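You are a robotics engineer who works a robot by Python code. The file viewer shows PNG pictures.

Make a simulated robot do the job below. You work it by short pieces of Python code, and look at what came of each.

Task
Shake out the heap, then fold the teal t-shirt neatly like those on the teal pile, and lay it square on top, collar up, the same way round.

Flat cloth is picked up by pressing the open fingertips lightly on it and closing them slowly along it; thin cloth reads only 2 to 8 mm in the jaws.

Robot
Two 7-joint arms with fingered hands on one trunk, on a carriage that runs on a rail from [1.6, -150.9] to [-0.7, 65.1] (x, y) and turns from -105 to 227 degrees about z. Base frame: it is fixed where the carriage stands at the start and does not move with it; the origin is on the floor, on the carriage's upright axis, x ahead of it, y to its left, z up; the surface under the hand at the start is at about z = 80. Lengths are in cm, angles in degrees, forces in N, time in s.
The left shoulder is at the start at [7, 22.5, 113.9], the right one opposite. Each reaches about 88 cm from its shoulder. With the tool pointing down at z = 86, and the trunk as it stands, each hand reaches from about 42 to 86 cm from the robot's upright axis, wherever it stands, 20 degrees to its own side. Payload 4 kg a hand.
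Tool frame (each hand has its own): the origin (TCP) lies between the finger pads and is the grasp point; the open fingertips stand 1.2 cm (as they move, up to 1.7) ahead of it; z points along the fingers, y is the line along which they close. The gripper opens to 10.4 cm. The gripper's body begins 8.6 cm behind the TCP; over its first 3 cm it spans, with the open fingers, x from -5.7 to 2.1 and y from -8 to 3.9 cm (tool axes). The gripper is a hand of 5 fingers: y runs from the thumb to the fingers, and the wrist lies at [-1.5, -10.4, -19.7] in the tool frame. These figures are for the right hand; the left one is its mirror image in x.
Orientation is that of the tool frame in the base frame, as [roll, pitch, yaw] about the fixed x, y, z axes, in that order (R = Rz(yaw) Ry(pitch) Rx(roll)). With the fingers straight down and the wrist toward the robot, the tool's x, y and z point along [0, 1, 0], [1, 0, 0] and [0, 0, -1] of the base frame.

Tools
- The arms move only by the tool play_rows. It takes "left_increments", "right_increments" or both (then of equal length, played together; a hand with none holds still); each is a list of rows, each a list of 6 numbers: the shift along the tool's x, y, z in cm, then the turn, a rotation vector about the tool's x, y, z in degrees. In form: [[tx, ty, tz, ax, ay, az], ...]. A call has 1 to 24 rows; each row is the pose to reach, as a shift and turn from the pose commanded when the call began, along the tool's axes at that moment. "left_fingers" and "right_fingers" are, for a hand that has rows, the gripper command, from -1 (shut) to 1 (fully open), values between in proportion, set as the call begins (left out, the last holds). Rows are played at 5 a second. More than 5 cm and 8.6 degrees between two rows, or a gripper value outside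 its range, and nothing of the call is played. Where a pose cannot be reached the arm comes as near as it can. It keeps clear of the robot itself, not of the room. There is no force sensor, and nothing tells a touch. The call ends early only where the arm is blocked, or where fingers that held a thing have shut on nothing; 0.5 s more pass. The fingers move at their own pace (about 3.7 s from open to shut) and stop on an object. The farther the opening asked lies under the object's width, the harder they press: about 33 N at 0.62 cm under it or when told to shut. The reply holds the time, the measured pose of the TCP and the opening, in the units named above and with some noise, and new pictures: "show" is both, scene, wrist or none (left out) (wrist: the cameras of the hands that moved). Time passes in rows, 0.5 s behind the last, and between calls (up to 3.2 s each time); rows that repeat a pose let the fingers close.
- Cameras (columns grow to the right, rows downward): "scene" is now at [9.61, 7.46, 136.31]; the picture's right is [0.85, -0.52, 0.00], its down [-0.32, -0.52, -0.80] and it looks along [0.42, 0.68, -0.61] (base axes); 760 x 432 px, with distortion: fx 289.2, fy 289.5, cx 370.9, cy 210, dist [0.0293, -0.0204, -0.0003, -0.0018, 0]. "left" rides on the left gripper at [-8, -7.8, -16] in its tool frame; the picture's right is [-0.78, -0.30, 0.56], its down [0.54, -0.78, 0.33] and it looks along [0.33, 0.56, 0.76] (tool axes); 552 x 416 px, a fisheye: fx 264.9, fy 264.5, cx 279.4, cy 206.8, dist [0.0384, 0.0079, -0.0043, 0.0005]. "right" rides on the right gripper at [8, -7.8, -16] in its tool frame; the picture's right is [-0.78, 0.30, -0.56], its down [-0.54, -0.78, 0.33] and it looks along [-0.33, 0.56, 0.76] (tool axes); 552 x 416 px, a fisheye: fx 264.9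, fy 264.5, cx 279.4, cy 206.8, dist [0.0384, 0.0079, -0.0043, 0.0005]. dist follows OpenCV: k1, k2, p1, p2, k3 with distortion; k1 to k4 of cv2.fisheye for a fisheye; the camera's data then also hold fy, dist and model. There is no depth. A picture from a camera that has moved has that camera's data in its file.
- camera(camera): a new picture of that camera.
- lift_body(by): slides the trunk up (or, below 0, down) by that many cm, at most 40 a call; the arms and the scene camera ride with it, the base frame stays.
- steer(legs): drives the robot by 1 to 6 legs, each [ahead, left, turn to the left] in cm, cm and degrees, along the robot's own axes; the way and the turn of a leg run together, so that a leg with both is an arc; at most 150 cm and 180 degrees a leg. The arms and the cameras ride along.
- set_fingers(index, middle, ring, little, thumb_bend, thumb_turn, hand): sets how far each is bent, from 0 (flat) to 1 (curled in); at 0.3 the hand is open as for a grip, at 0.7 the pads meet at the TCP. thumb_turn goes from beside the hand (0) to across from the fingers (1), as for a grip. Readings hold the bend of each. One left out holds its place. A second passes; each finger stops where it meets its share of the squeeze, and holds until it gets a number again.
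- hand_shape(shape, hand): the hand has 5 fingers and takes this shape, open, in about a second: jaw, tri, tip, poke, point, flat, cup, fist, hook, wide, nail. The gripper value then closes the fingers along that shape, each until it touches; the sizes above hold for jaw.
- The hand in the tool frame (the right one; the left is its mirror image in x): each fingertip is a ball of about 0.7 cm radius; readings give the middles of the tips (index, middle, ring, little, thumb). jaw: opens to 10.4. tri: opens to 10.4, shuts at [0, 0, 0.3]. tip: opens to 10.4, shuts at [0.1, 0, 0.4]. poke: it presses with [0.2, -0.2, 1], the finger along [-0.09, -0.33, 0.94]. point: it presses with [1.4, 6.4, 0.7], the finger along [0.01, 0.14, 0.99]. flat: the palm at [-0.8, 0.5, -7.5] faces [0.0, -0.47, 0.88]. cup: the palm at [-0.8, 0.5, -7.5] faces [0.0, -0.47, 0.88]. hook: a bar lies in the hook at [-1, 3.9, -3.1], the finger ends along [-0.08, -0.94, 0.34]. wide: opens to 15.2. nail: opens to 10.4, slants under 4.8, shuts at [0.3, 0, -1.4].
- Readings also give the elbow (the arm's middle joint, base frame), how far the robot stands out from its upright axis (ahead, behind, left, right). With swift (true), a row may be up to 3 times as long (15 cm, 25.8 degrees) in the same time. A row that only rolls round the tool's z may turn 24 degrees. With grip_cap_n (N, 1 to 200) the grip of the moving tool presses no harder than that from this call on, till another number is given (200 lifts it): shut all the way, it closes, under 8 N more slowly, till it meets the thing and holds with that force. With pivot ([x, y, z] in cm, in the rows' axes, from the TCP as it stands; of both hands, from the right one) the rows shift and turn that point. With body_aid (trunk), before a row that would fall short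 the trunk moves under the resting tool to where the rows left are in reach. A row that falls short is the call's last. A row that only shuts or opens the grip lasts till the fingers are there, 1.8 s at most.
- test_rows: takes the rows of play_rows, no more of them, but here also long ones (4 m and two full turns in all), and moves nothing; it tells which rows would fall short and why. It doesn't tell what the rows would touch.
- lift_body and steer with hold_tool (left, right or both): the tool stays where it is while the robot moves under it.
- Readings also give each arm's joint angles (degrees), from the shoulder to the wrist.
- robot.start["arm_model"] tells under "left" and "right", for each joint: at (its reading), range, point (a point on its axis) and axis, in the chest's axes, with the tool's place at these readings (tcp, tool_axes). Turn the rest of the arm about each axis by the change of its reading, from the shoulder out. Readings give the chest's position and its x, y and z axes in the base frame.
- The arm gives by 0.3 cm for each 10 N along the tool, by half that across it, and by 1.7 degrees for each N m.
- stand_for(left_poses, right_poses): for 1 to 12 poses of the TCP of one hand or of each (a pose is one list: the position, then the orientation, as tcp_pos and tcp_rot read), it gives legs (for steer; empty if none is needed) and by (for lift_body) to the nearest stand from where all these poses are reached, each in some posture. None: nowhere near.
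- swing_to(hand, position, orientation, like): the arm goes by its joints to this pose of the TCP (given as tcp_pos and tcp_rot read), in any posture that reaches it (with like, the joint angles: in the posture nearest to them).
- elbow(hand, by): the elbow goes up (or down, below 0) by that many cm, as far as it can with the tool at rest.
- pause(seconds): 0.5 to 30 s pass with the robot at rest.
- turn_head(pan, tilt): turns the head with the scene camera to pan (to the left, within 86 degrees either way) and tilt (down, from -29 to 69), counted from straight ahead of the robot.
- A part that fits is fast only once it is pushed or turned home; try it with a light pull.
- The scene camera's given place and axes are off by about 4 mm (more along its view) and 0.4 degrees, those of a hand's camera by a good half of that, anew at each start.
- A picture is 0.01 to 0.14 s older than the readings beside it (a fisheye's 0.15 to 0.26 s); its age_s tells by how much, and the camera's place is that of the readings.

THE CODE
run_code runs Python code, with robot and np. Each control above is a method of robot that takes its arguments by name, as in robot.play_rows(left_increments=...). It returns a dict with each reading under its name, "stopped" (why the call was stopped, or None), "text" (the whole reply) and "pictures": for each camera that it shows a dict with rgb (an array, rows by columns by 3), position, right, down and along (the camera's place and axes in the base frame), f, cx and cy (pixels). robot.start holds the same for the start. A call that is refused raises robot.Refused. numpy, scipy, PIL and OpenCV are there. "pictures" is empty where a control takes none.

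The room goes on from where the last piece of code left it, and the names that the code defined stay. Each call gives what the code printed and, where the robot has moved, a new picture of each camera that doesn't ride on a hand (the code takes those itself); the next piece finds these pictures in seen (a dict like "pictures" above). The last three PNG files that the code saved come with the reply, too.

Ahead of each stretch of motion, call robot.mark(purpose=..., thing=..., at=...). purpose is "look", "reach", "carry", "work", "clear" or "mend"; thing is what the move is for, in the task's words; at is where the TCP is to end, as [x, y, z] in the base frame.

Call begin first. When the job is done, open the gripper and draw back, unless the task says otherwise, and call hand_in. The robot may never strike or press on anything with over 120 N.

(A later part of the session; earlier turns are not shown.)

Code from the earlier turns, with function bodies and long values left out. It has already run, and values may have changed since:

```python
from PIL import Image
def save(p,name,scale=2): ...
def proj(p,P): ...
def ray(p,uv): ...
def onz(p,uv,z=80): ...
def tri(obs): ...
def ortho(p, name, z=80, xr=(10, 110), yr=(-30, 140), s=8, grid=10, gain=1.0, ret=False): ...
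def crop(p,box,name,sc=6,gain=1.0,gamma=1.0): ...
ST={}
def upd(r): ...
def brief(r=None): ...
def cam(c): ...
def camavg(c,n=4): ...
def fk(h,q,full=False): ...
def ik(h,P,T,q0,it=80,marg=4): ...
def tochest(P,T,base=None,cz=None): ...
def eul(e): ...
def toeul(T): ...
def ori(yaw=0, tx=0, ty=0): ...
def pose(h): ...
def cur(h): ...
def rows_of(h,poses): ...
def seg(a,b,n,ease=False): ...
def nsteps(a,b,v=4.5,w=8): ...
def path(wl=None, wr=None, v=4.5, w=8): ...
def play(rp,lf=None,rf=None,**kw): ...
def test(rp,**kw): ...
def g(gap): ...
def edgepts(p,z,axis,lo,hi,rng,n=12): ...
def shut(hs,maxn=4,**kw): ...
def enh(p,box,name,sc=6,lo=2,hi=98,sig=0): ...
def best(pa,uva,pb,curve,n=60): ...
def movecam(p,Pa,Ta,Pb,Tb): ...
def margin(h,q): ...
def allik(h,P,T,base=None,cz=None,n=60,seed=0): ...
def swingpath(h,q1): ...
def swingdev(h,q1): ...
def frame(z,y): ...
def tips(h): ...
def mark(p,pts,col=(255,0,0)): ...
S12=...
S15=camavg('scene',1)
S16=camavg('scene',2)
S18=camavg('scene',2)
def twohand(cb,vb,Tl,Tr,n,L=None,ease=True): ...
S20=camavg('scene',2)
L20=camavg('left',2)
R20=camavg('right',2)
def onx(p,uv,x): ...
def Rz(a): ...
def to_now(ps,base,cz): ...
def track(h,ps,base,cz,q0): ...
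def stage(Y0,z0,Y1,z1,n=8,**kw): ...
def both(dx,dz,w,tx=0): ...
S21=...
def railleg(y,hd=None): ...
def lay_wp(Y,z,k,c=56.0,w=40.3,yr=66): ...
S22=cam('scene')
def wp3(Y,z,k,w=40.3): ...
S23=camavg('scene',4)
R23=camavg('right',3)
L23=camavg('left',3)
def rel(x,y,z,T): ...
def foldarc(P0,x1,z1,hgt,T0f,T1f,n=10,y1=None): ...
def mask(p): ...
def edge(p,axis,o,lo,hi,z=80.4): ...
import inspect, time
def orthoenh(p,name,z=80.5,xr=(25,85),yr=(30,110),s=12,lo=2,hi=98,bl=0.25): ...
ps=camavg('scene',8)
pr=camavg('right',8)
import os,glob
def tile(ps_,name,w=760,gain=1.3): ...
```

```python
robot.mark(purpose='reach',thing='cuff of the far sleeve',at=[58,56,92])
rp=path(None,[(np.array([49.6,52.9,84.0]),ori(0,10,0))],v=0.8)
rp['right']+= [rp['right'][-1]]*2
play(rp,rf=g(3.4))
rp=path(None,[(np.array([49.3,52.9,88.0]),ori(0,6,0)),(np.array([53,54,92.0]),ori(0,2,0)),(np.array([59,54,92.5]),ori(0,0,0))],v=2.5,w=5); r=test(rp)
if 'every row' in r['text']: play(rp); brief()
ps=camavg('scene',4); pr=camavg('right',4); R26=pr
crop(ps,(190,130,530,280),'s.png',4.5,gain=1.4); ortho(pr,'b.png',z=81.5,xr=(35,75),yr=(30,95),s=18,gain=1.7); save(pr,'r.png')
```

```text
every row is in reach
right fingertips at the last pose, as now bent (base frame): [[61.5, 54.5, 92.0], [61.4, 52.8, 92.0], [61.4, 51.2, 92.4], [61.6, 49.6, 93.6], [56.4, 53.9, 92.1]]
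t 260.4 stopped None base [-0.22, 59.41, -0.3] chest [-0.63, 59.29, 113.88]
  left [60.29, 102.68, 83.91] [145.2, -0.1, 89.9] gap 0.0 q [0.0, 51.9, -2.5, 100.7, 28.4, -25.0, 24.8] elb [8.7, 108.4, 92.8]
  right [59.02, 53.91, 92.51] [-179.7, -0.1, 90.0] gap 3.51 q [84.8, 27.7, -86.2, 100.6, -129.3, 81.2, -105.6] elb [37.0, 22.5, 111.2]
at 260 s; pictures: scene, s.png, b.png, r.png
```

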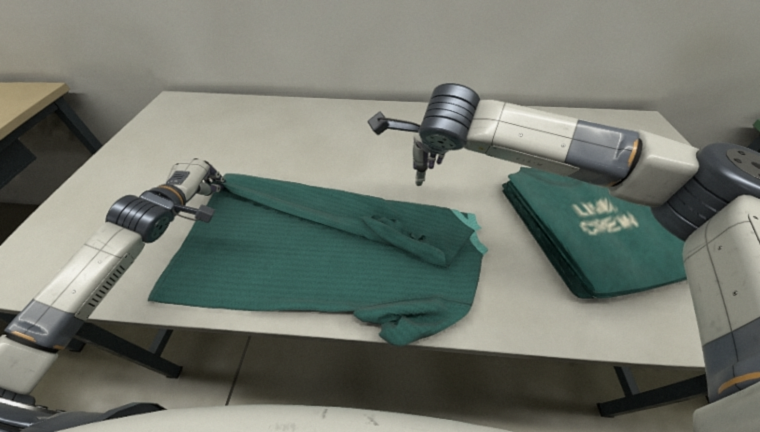

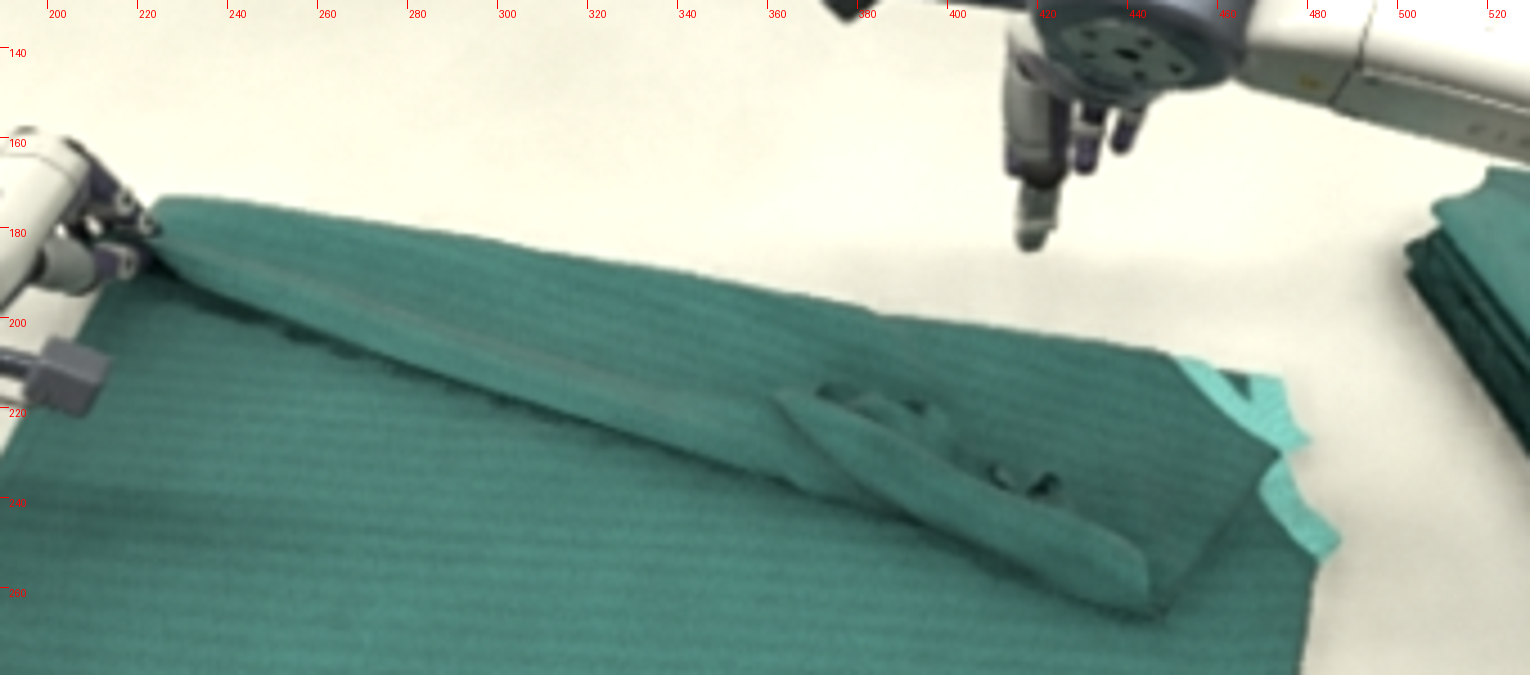

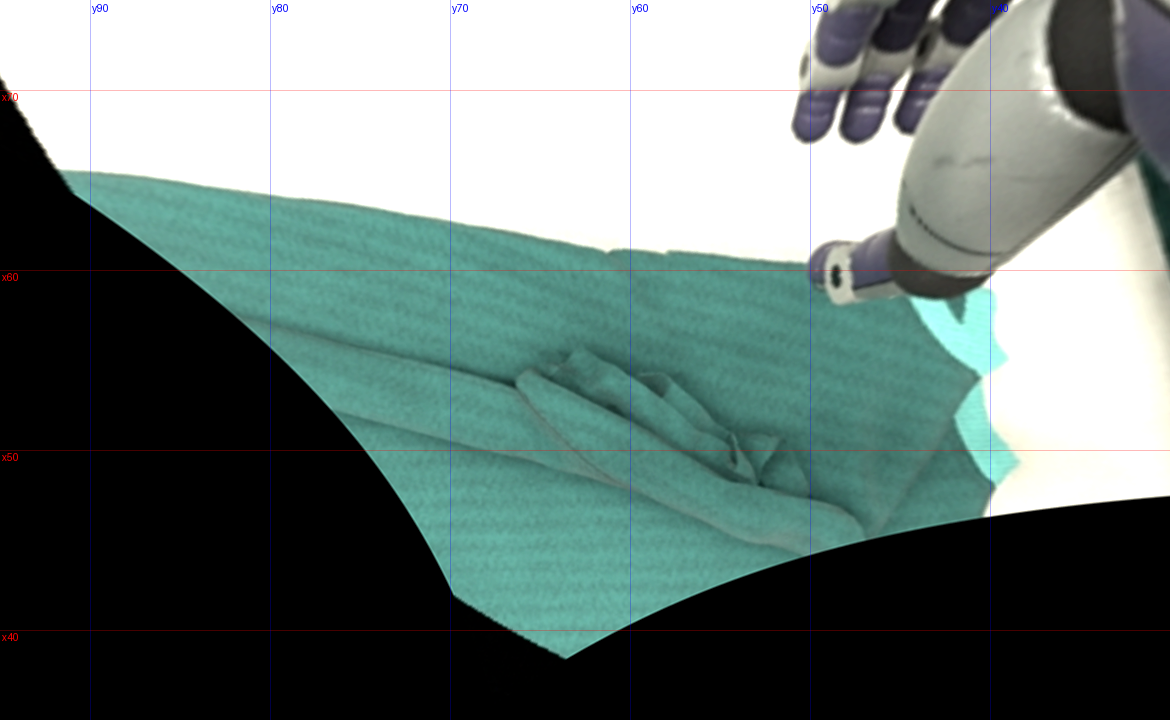

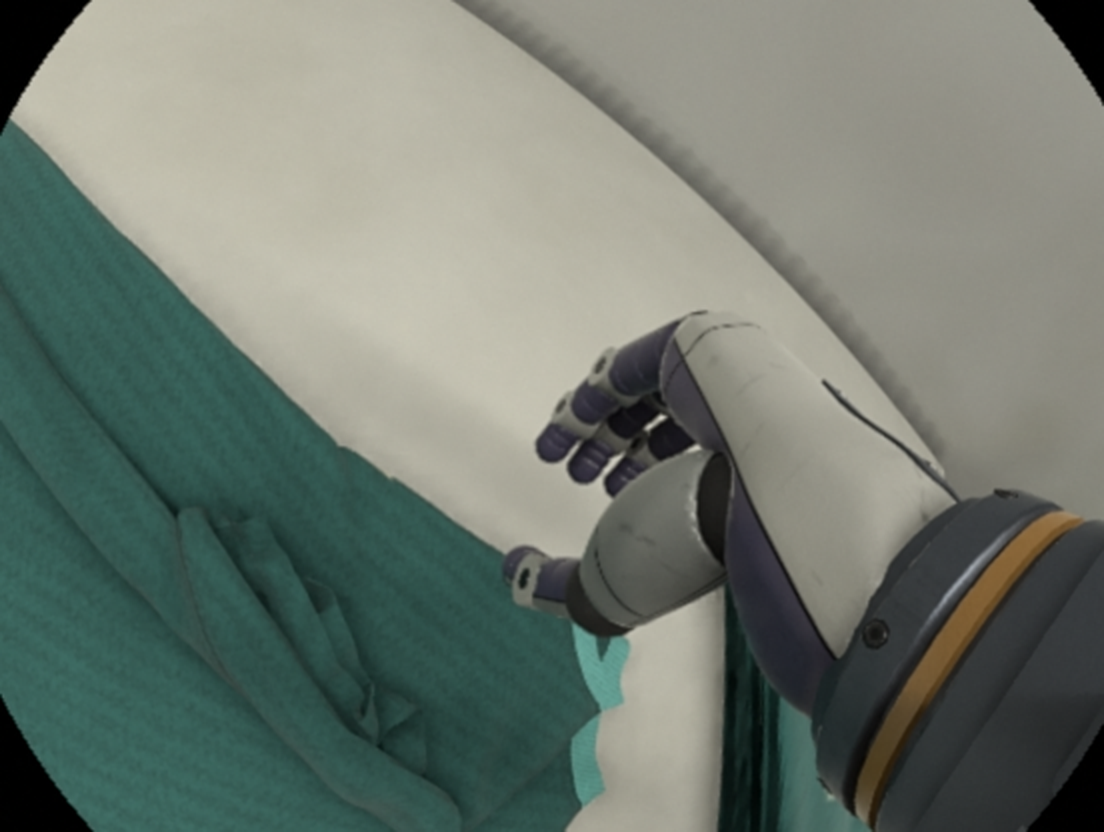

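```python
pr=camavg('right',12); R26=pr; ps=camavg('scene',12); S26=ps
crop(pr,(60,230,260,416),'a.png',6,gain=2.2)
enh(pr,(60,230,260,416),'b.png',6,lo=1,hi=99.5,sig=3)
enh(ps,(345,195,465,280),'c.png',11,lo=1,hi=99.5,sig=2)
```

```text
at 260 s; pictures: a.png, b.png, c.png
```

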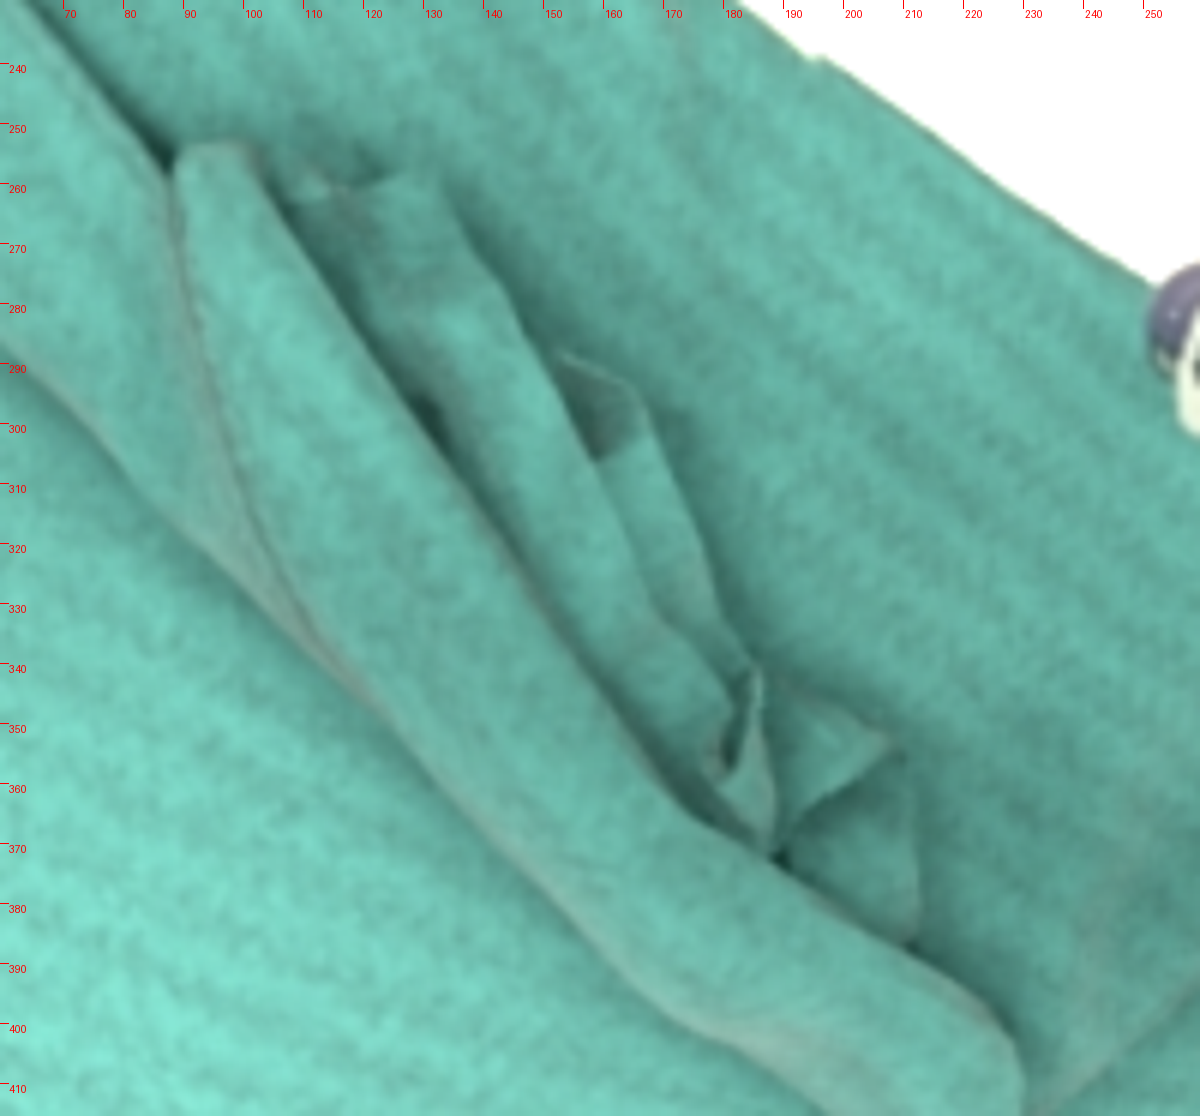

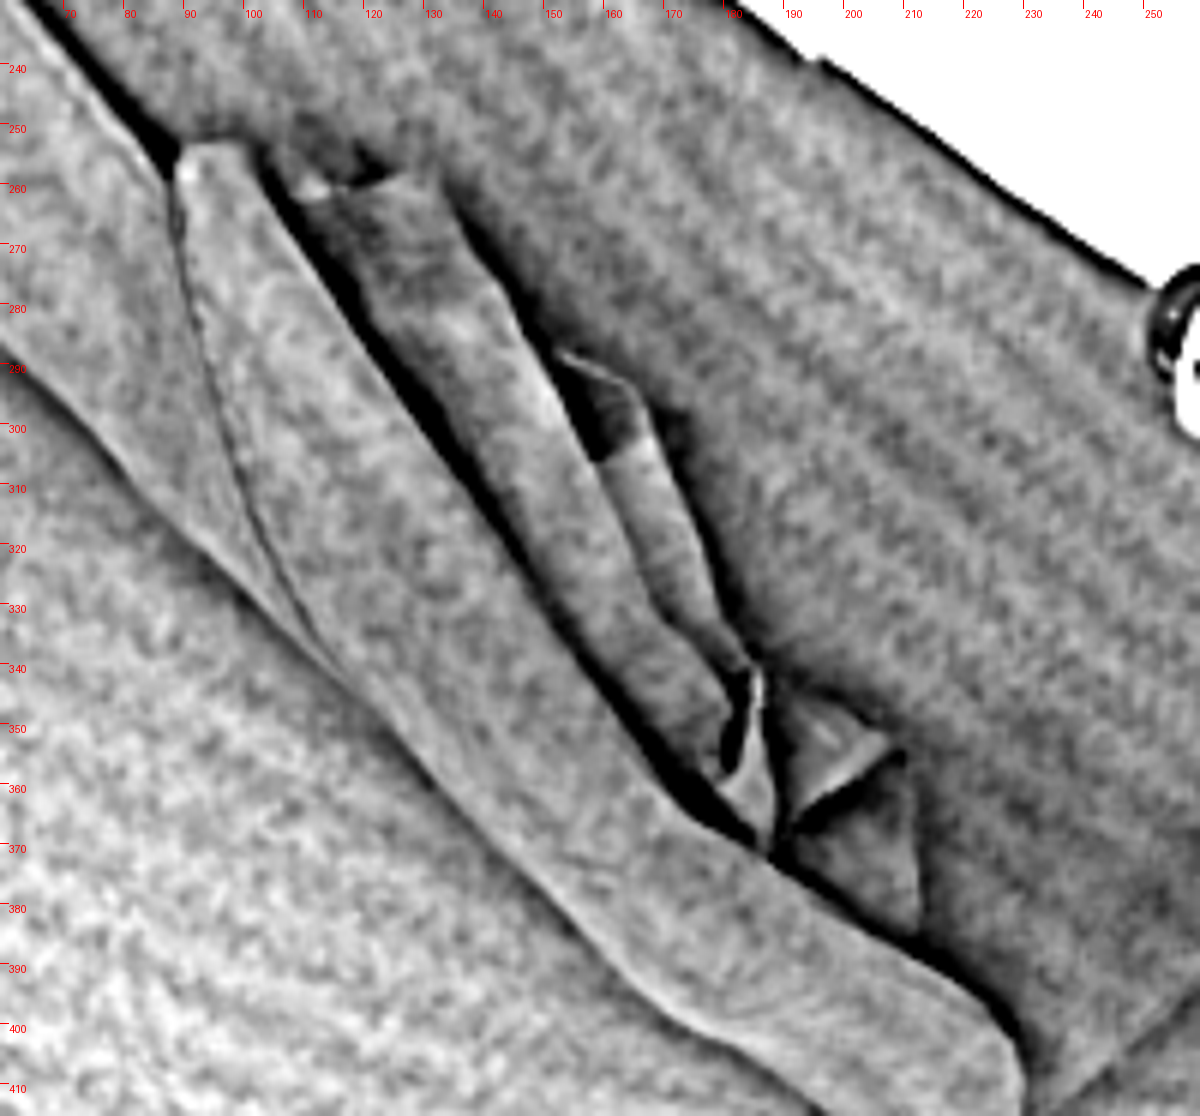

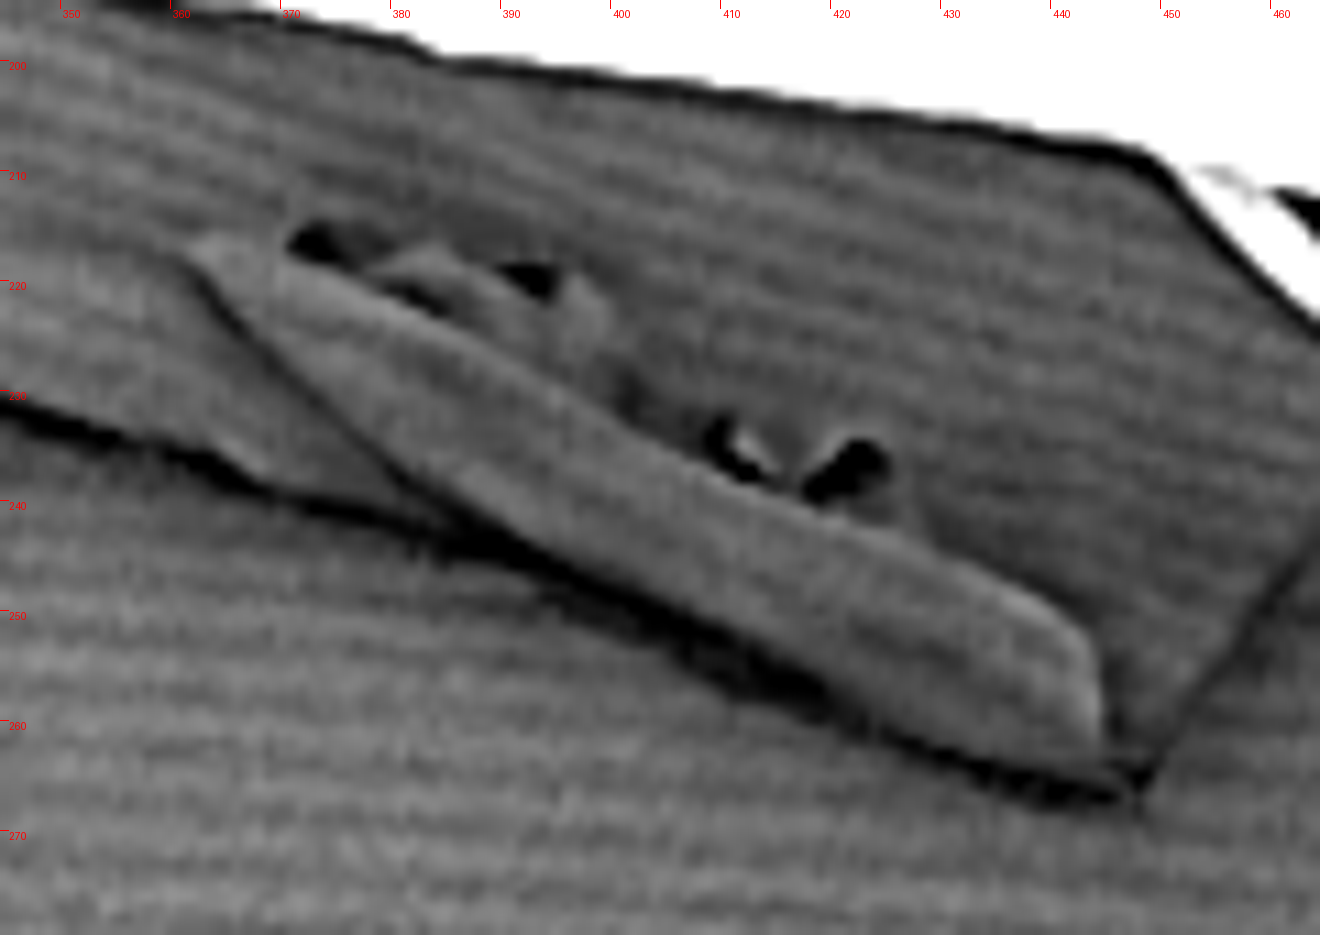

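```python
F={'A':((208,352),(423.5,234)),'B':((186,340),(410,232)),'C':((165,293),(396.5,219)),'C2':((159,306),(394,222)),'D':((130,258),(378,215)),'E':((90,255),(361.5,217.5)),'F':((226,399),(442.5,251.5)),'G':((190,371),(417.5,240))}
for k,(a,b) in F.items(): print(k,tri([(R26,a),(S26,b)]))
ortho(R26,'a.png',z=82,xr=(42,62),yr=(44,70),s=40,gain=2.2,grid=2)
ortho(S26,'b.png',z=82,xr=(42,62),yr=(44,70),s=40,gain=1.9,grid=2)
```

```text
A (array([50.7742114 , 51.73705099, 81.17725601]), array([0.08, 0.08]))
B (array([51.00773496, 54.59832399, 81.31247394]), array([0.26, 0.26]))
C (array([54.45117984, 58.10760868, 81.13369021]), array([0.09, 0.09]))
C2 (array([52.9189611 , 58.43746467, 81.97515768]), array([0.15, 0.15]))
D (array([55.88842725, 62.69248044, 80.36373119]), array([0.22, 0.22]))
E (array([53.88149179, 66.2762498 , 81.48027468]), array([0.07, 0.07]))
F (array([46.59314688, 47.81950937, 81.08452455]), array([0.02, 0.02]))
G (array([48.34707712, 53.16230852, 82.18031415]), array([0.14, 0.14]))
at 260 s; pictures: a.png, b.png
```

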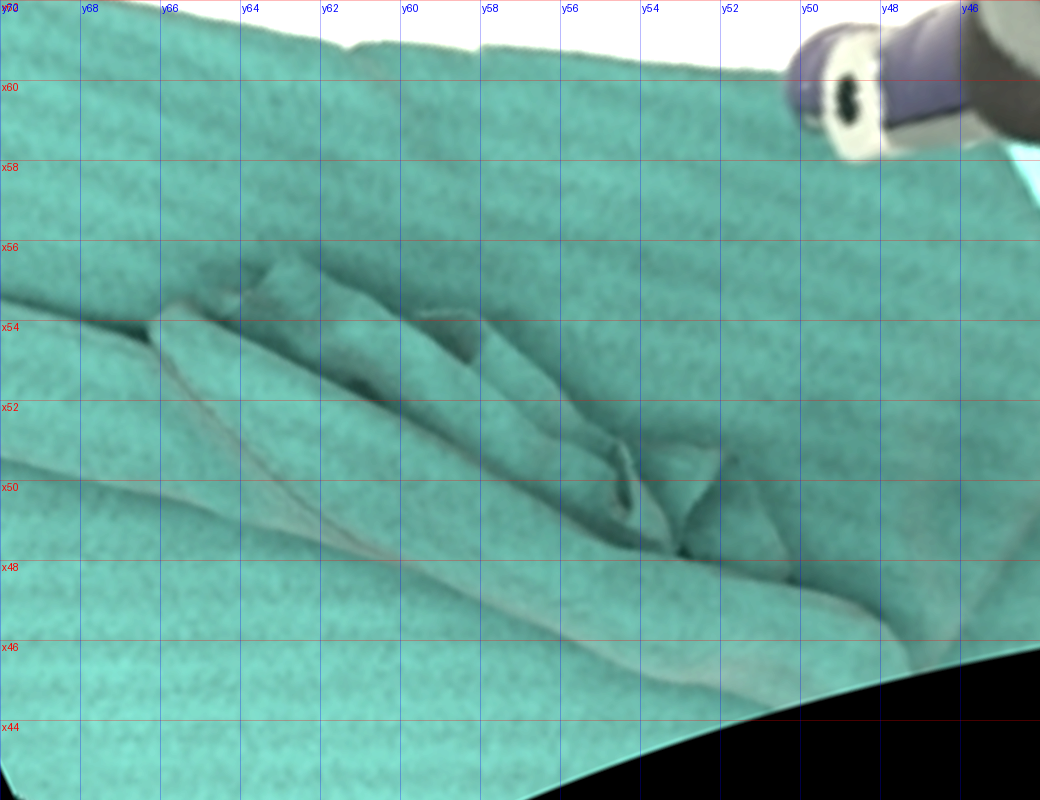

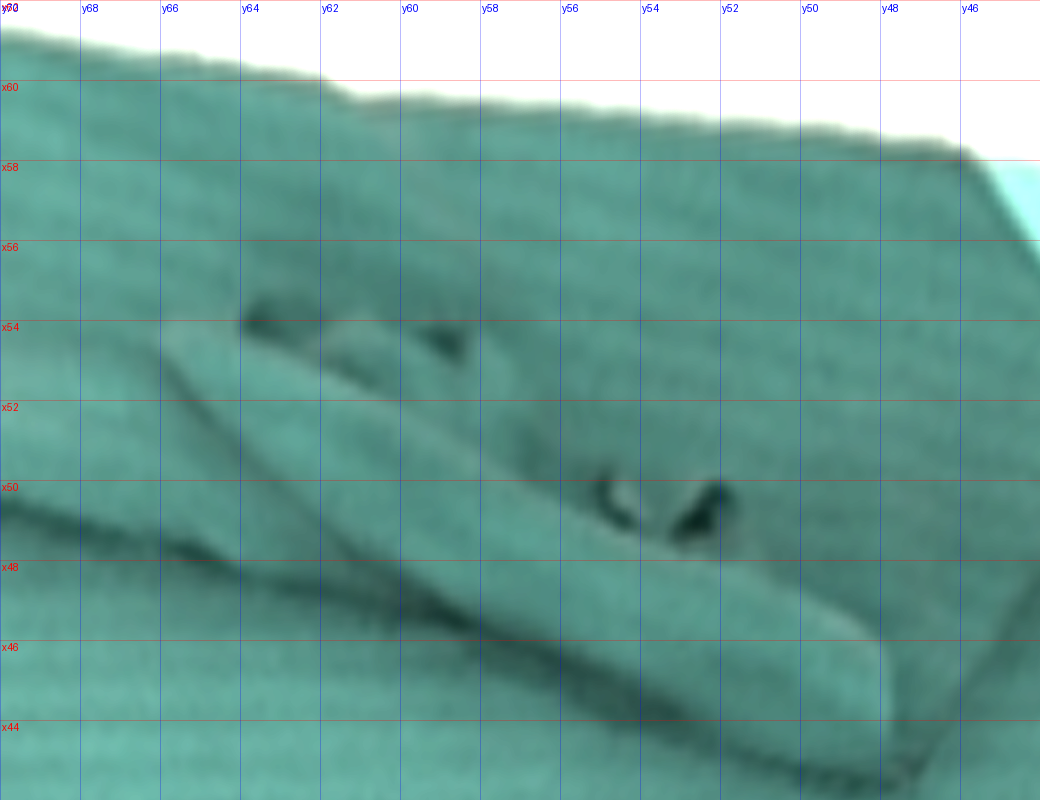

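```python
robot.mark(purpose='reach',thing='cuff of the far sleeve',at=[53.8,56.5,82.3])
Tc=ori(-43,-5,0); GC=np.array([53.8,56.5,82.3])
rp=path(None,[(np.array([55.5,55.7,88.0]),ori(-32,-4,0)),(GC+[0,0,2.2],Tc)],v=2.5,w=7); r=test(rp)
# later path check
pp=[(GC,Tc),(np.array([57,56,92.]),ori(-35,0,0)),(np.array([66,55,99.]),ori(-20,0,0)),(np.array([77,54,97.]),ori(-15,0,0)),(np.array([69,54,101.]),ori(0,0,0)),(np.array([57,54,96.]),ori(25,5,0)),(np.array([48,54,83.5]),ori(45,10,0))]
r2=test({'right':pp})
if 'every row' in r['text']: play(rp,rf=g(2.3)); brief()
pr=camavg('right',8); R27=pr
print(tips('right'))
crop(pr,(170,170,380,380),'a.png',5,gain=2.0); save(pr,'r.png')
```

```text
every row is in reach
right fingertips at the last pose, as now bent (base frame): [[55.9, 55.2, 83.8], [54.8, 54.0, 83.8], [53.7, 52.8, 84.2], [52.9, 51.3, 85.4], [51.9, 58.1, 84.4]]
every row is in reach
right fingertips at the last pose, as now bent (base frame): [[49.3, 56.0, 83.5], [50.5, 54.8, 83.5], [51.6, 53.7, 83.9], [52.8, 52.6, 85.1], [46.3, 52.2, 82.7]]
t 262.3 stopped None base [-0.22, 59.41, -0.3] chest [-0.62, 59.32, 113.92]
  left [60.29, 102.71, 83.9] [145.2, -0.1, 89.9] gap 0.0 q [0.0, 51.8, -2.6, 100.6, 28.4, -24.9, 24.8] elb [8.7, 108.4, 92.8]
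  right [53.77, 56.39, 84.43] [-175.0, 0.2, 46.8] gap 2.11 q [80.5, 14.0, -93.7, 94.0, -126.4, 102.5, -58.2] elb [39.2, 30.2, 108.3]
[[55.44768948 55.62129501 83.88341912]
 [54.3713098  54.42377012 83.94619573]
 [53.31934745 53.09453659 84.21060724]
 [52.42830647 51.83845329 85.47239197]
 [52.21157919 57.6196844  84.31252292]]
at 262 s; pictures: scene, a.png, r.png
```

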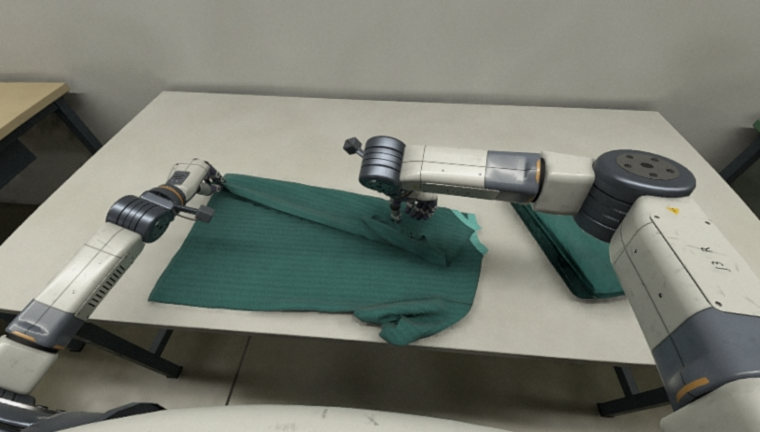

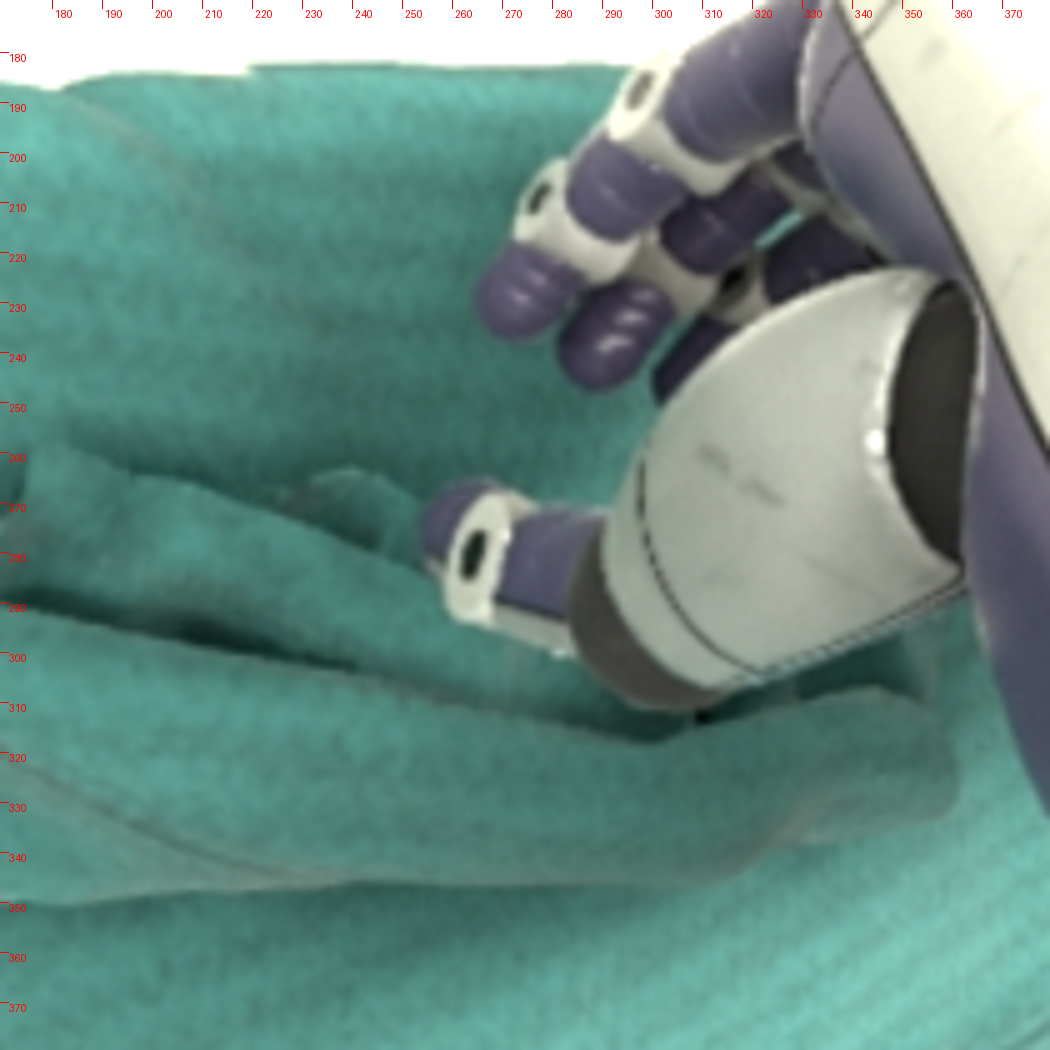

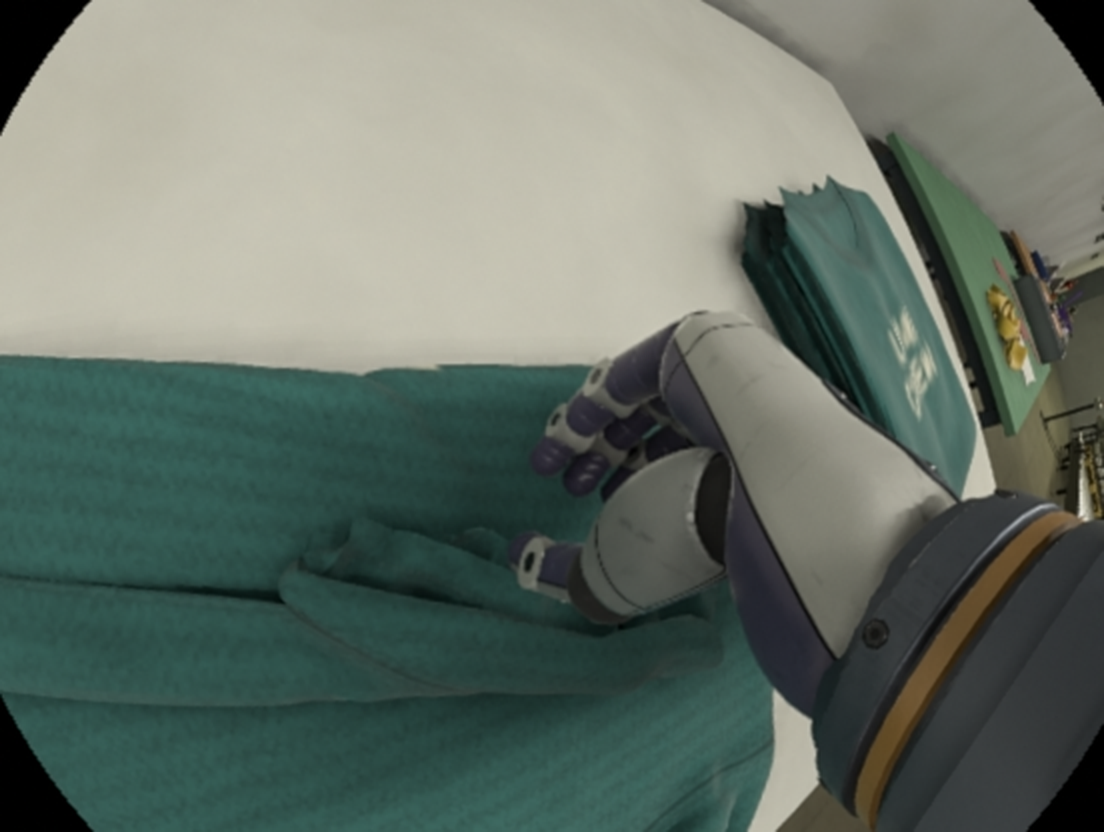

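```python
F={'C':((165,293),(244,264)),'C2':((159,306),(244,280)),'D':((130,258),(179,259)),'E':((90,255),(141,287)),'F':((226,399),(357,312)),'G':((190,371),(309,313)),'n2':((194,240),(219,184)),'H':((131,298),(211,296))}
for k,(a,b) in F.items(): print(k,tri([(R26,a),(R27,b)]))
ortho(R27,'a.png',z=82,xr=(42,62),yr=(44,70),s=40,gain=2.2,grid=2)
```

```text
C (array([53.94577241, 58.67374963, 84.0075317 ]), array([0.18, 0.18]))
C2 (array([52.73716507, 58.49440335, 82.83957175]), array([0.18, 0.18]))
D (array([55.35704312, 62.85850408, 83.12316191]), array([0.09, 0.09]))
E (array([53.92593404, 65.94317215, 83.22676818]), array([0.24, 0.24]))
F (array([46.93174909, 49.97396697, 84.85120899]), array([0.39, 0.39]))
G (array([48.14384322, 53.31033017, 82.46916702]), array([0.33, 0.33]))
n2 (array([60.40937432, 58.18414109, 82.23609059]), array([0.12, 0.12]))
H (array([52.24502926, 61.05831108, 82.03990767]), array([0.13, 0.13]))
at 262 s; pictures: a.png
```

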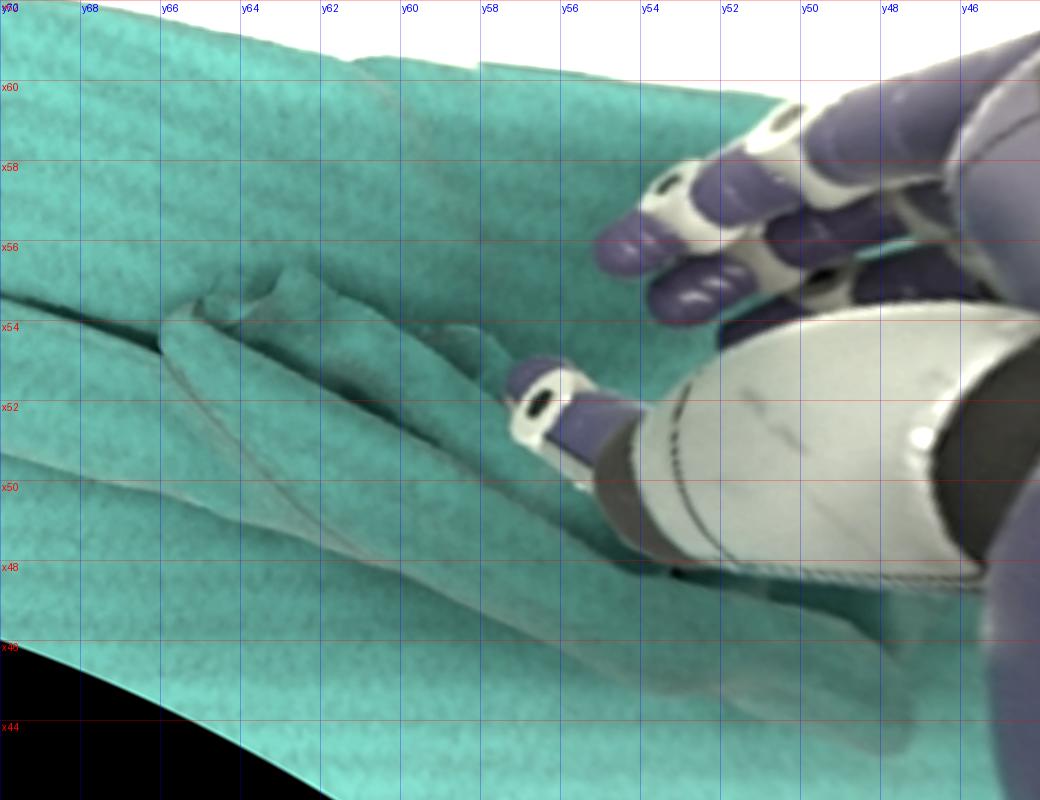

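```python
nn=np.array([np.cos(np.radians(-43)),np.sin(np.radians(-43)),0])
G0=np.array([53.95,56.3,82.5])
rp=path(None,[(G0,Tc)],v=1.0); play(rp)
rp={'right':[(G0-nn*0.16*min(i,5)+[0,0,-0.03*min(i,5)],Tc) for i in range(1,8)]}
play(rp,rf=-1); brief(); print(ST['right_fingertips'],ST['right_bend'])
pr=camavg('right',6)
crop(pr,(170,170,380,380),'a.png',5,gain=2.0)
```

```text
t 264.9 stopped None base [-0.22, 59.41, -0.3] chest [-0.63, 59.29, 113.91]
  left [60.29, 102.69, 83.91] [145.2, -0.1, 89.9] gap 0.0 q [0.0, 51.9, -2.6, 100.6, 28.4, -24.9, 24.8] elb [8.7, 108.4, 92.8]
  right [53.36, 56.75, 82.3] [-175.0, 0.3, 46.9] gap 0.0 q [78.7, 13.3, -95.2, 93.2, -127.9, 101.1, -57.2] elb [39.0, 30.7, 107.2]
[[0.69, 0.22, 0.39], [-1.16, -0.02, 0.41], [-2.61, -0.01, -0.02], [-4.24, 0.27, -1.21], [-0.25, 0.09, 0.14]] [0.7, 0.71, 0.72, 0.72, 0.7, 1.0]
at 265 s; pictures: scene, a.png
```

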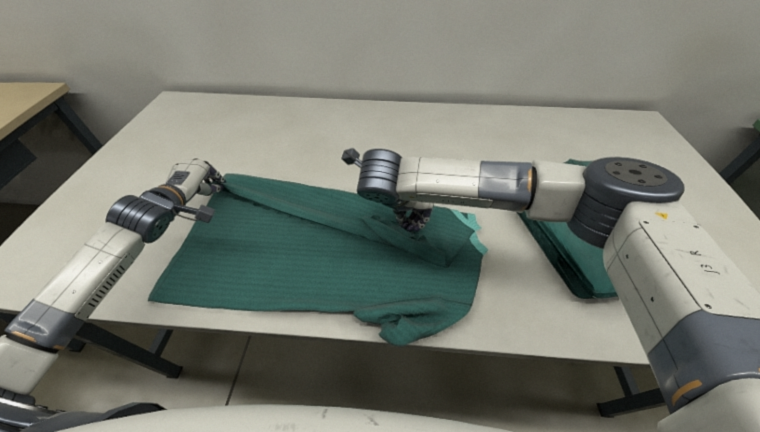

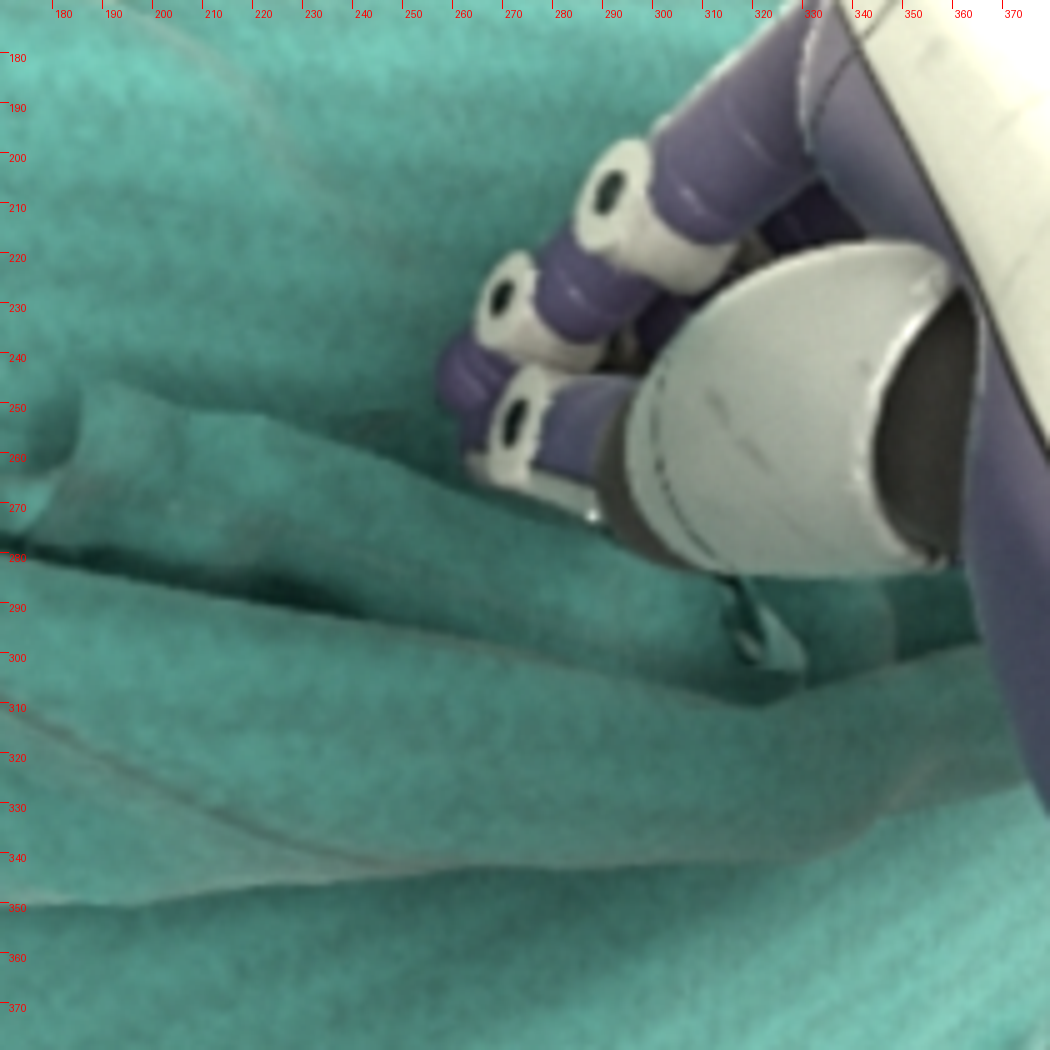

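```python
robot.mark(purpose='mend',thing='cuff of the far sleeve',at=[54.4,60.9,82.0])
Td=ori(-33,-9,0); nn=np.array([np.cos(np.radians(-33)),np.sin(np.radians(-33)),0])
G0=np.array([54.55,60.85,82.0])
rp=path(None,[(np.array([53.7,57.2,84.3]),ori(-41,-6,0)),(G0+[0,0,2.8],Td)],v=1.1,w=5)
r=test({'right':rp['right']+[(G0,Td)]})
if 'every row' in r['text']:
    play(rp,rf=g(2.8)); play(path(None,[(G0+[0,0,0.1],Td)],v=1.0))
brief(); print(tips('right').round(2))
pr=camavg('right',6)
crop(pr,(170,170,380,380),'a.png',5,gain=2.0)
```

```text
every row is in reach
right fingertips at the last pose, as now bent (base frame): [[55.0, 61.3, 81.5], [53.8, 59.8, 81.6], [53.1, 58.5, 82.0], [52.6, 57.0, 83.1], [54.6, 60.5, 81.7]]
t 267.7 stopped None base [-0.22, 59.41, -0.3] chest [-0.63, 59.29, 113.92]
  left [60.29, 102.69, 83.91] [145.2, -0.1, 89.9] gap 0.0 q [0.0, 51.9, -2.6, 100.6, 28.4, -24.9, 24.8] elb [8.7, 108.4, 92.9]
  right [54.54, 60.74, 82.09] [-171.2, 0.0, 57.2] gap 2.79 q [79.3, 9.7, -94.9, 87.7, -126.5, 93.6, -67.8] elb [39.4, 32.7, 107.5]
[[56.49 60.14 81.35]
 [55.68 58.71 81.43]
 [54.87 57.28 81.75]
 [54.27 55.79 82.91]
 [52.67 61.92 82.12]]
at 268 s; pictures: scene, a.png
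```

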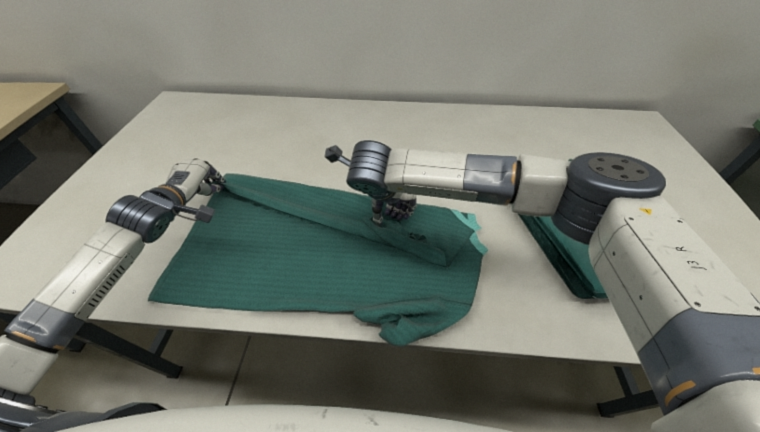

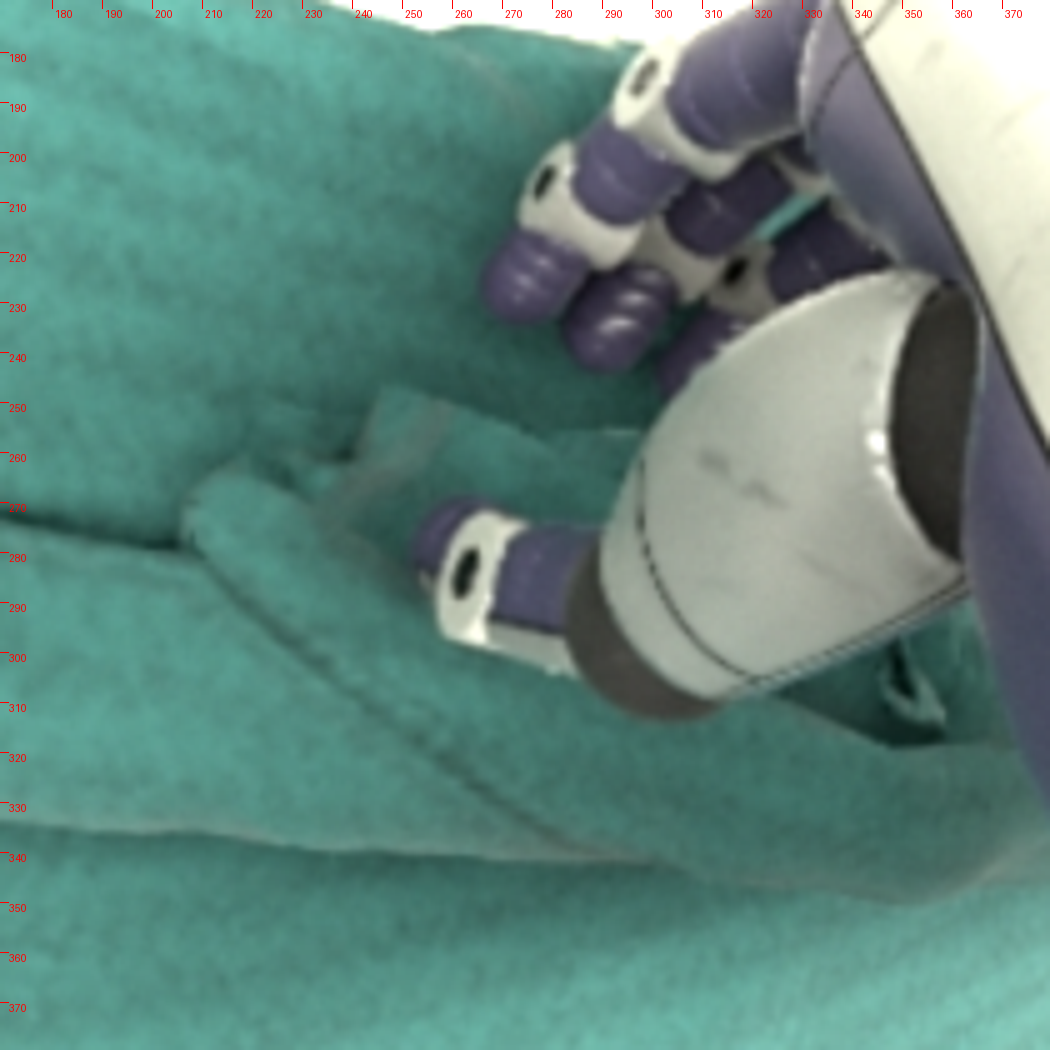

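```python
G1=G0+[0,0,0.1]
rp={'right':[(G1-nn*0.22*min(i,6)+[0,0,-0.05*min(i,6)],Td) for i in range(1,9)]}
play(rp,rf=-1); brief(); print(ST['right_fingertips'],ST['right_bend'])
pr=camavg('right',6)
crop(pr,(170,170,380,380),'a.png',5,gain=2.0)
```

```text
t 269.8 stopped None base [-0.22, 59.41, -0.3] chest [-0.64, 59.3, 113.92]
  left [60.28, 102.69, 83.91] [145.2, -0.1, 89.9] gap 0.0 q [0.0, 51.9, -2.6, 100.6, 28.4, -24.9, 24.8] elb [8.7, 108.4, 92.8]
  right [53.46, 61.47, 81.77] [-171.2, 0.0, 57.2] gap 0.0 q [78.9, 8.9, -95.3, 88.8, -126.7, 94.5, -66.0] elb [39.4, 33.2, 107.2]
[[0.75, 0.39, 0.51], [-1.0, 0.33, 0.5], [-2.77, 0.05, 0.2], [-4.33, 0.08, -1.2], [-0.14, -0.3, 0.36]] [0.68, 0.7, 0.72, 0.72, 0.7, 1.0]
at 270 s; pictures: scene, a.png
```

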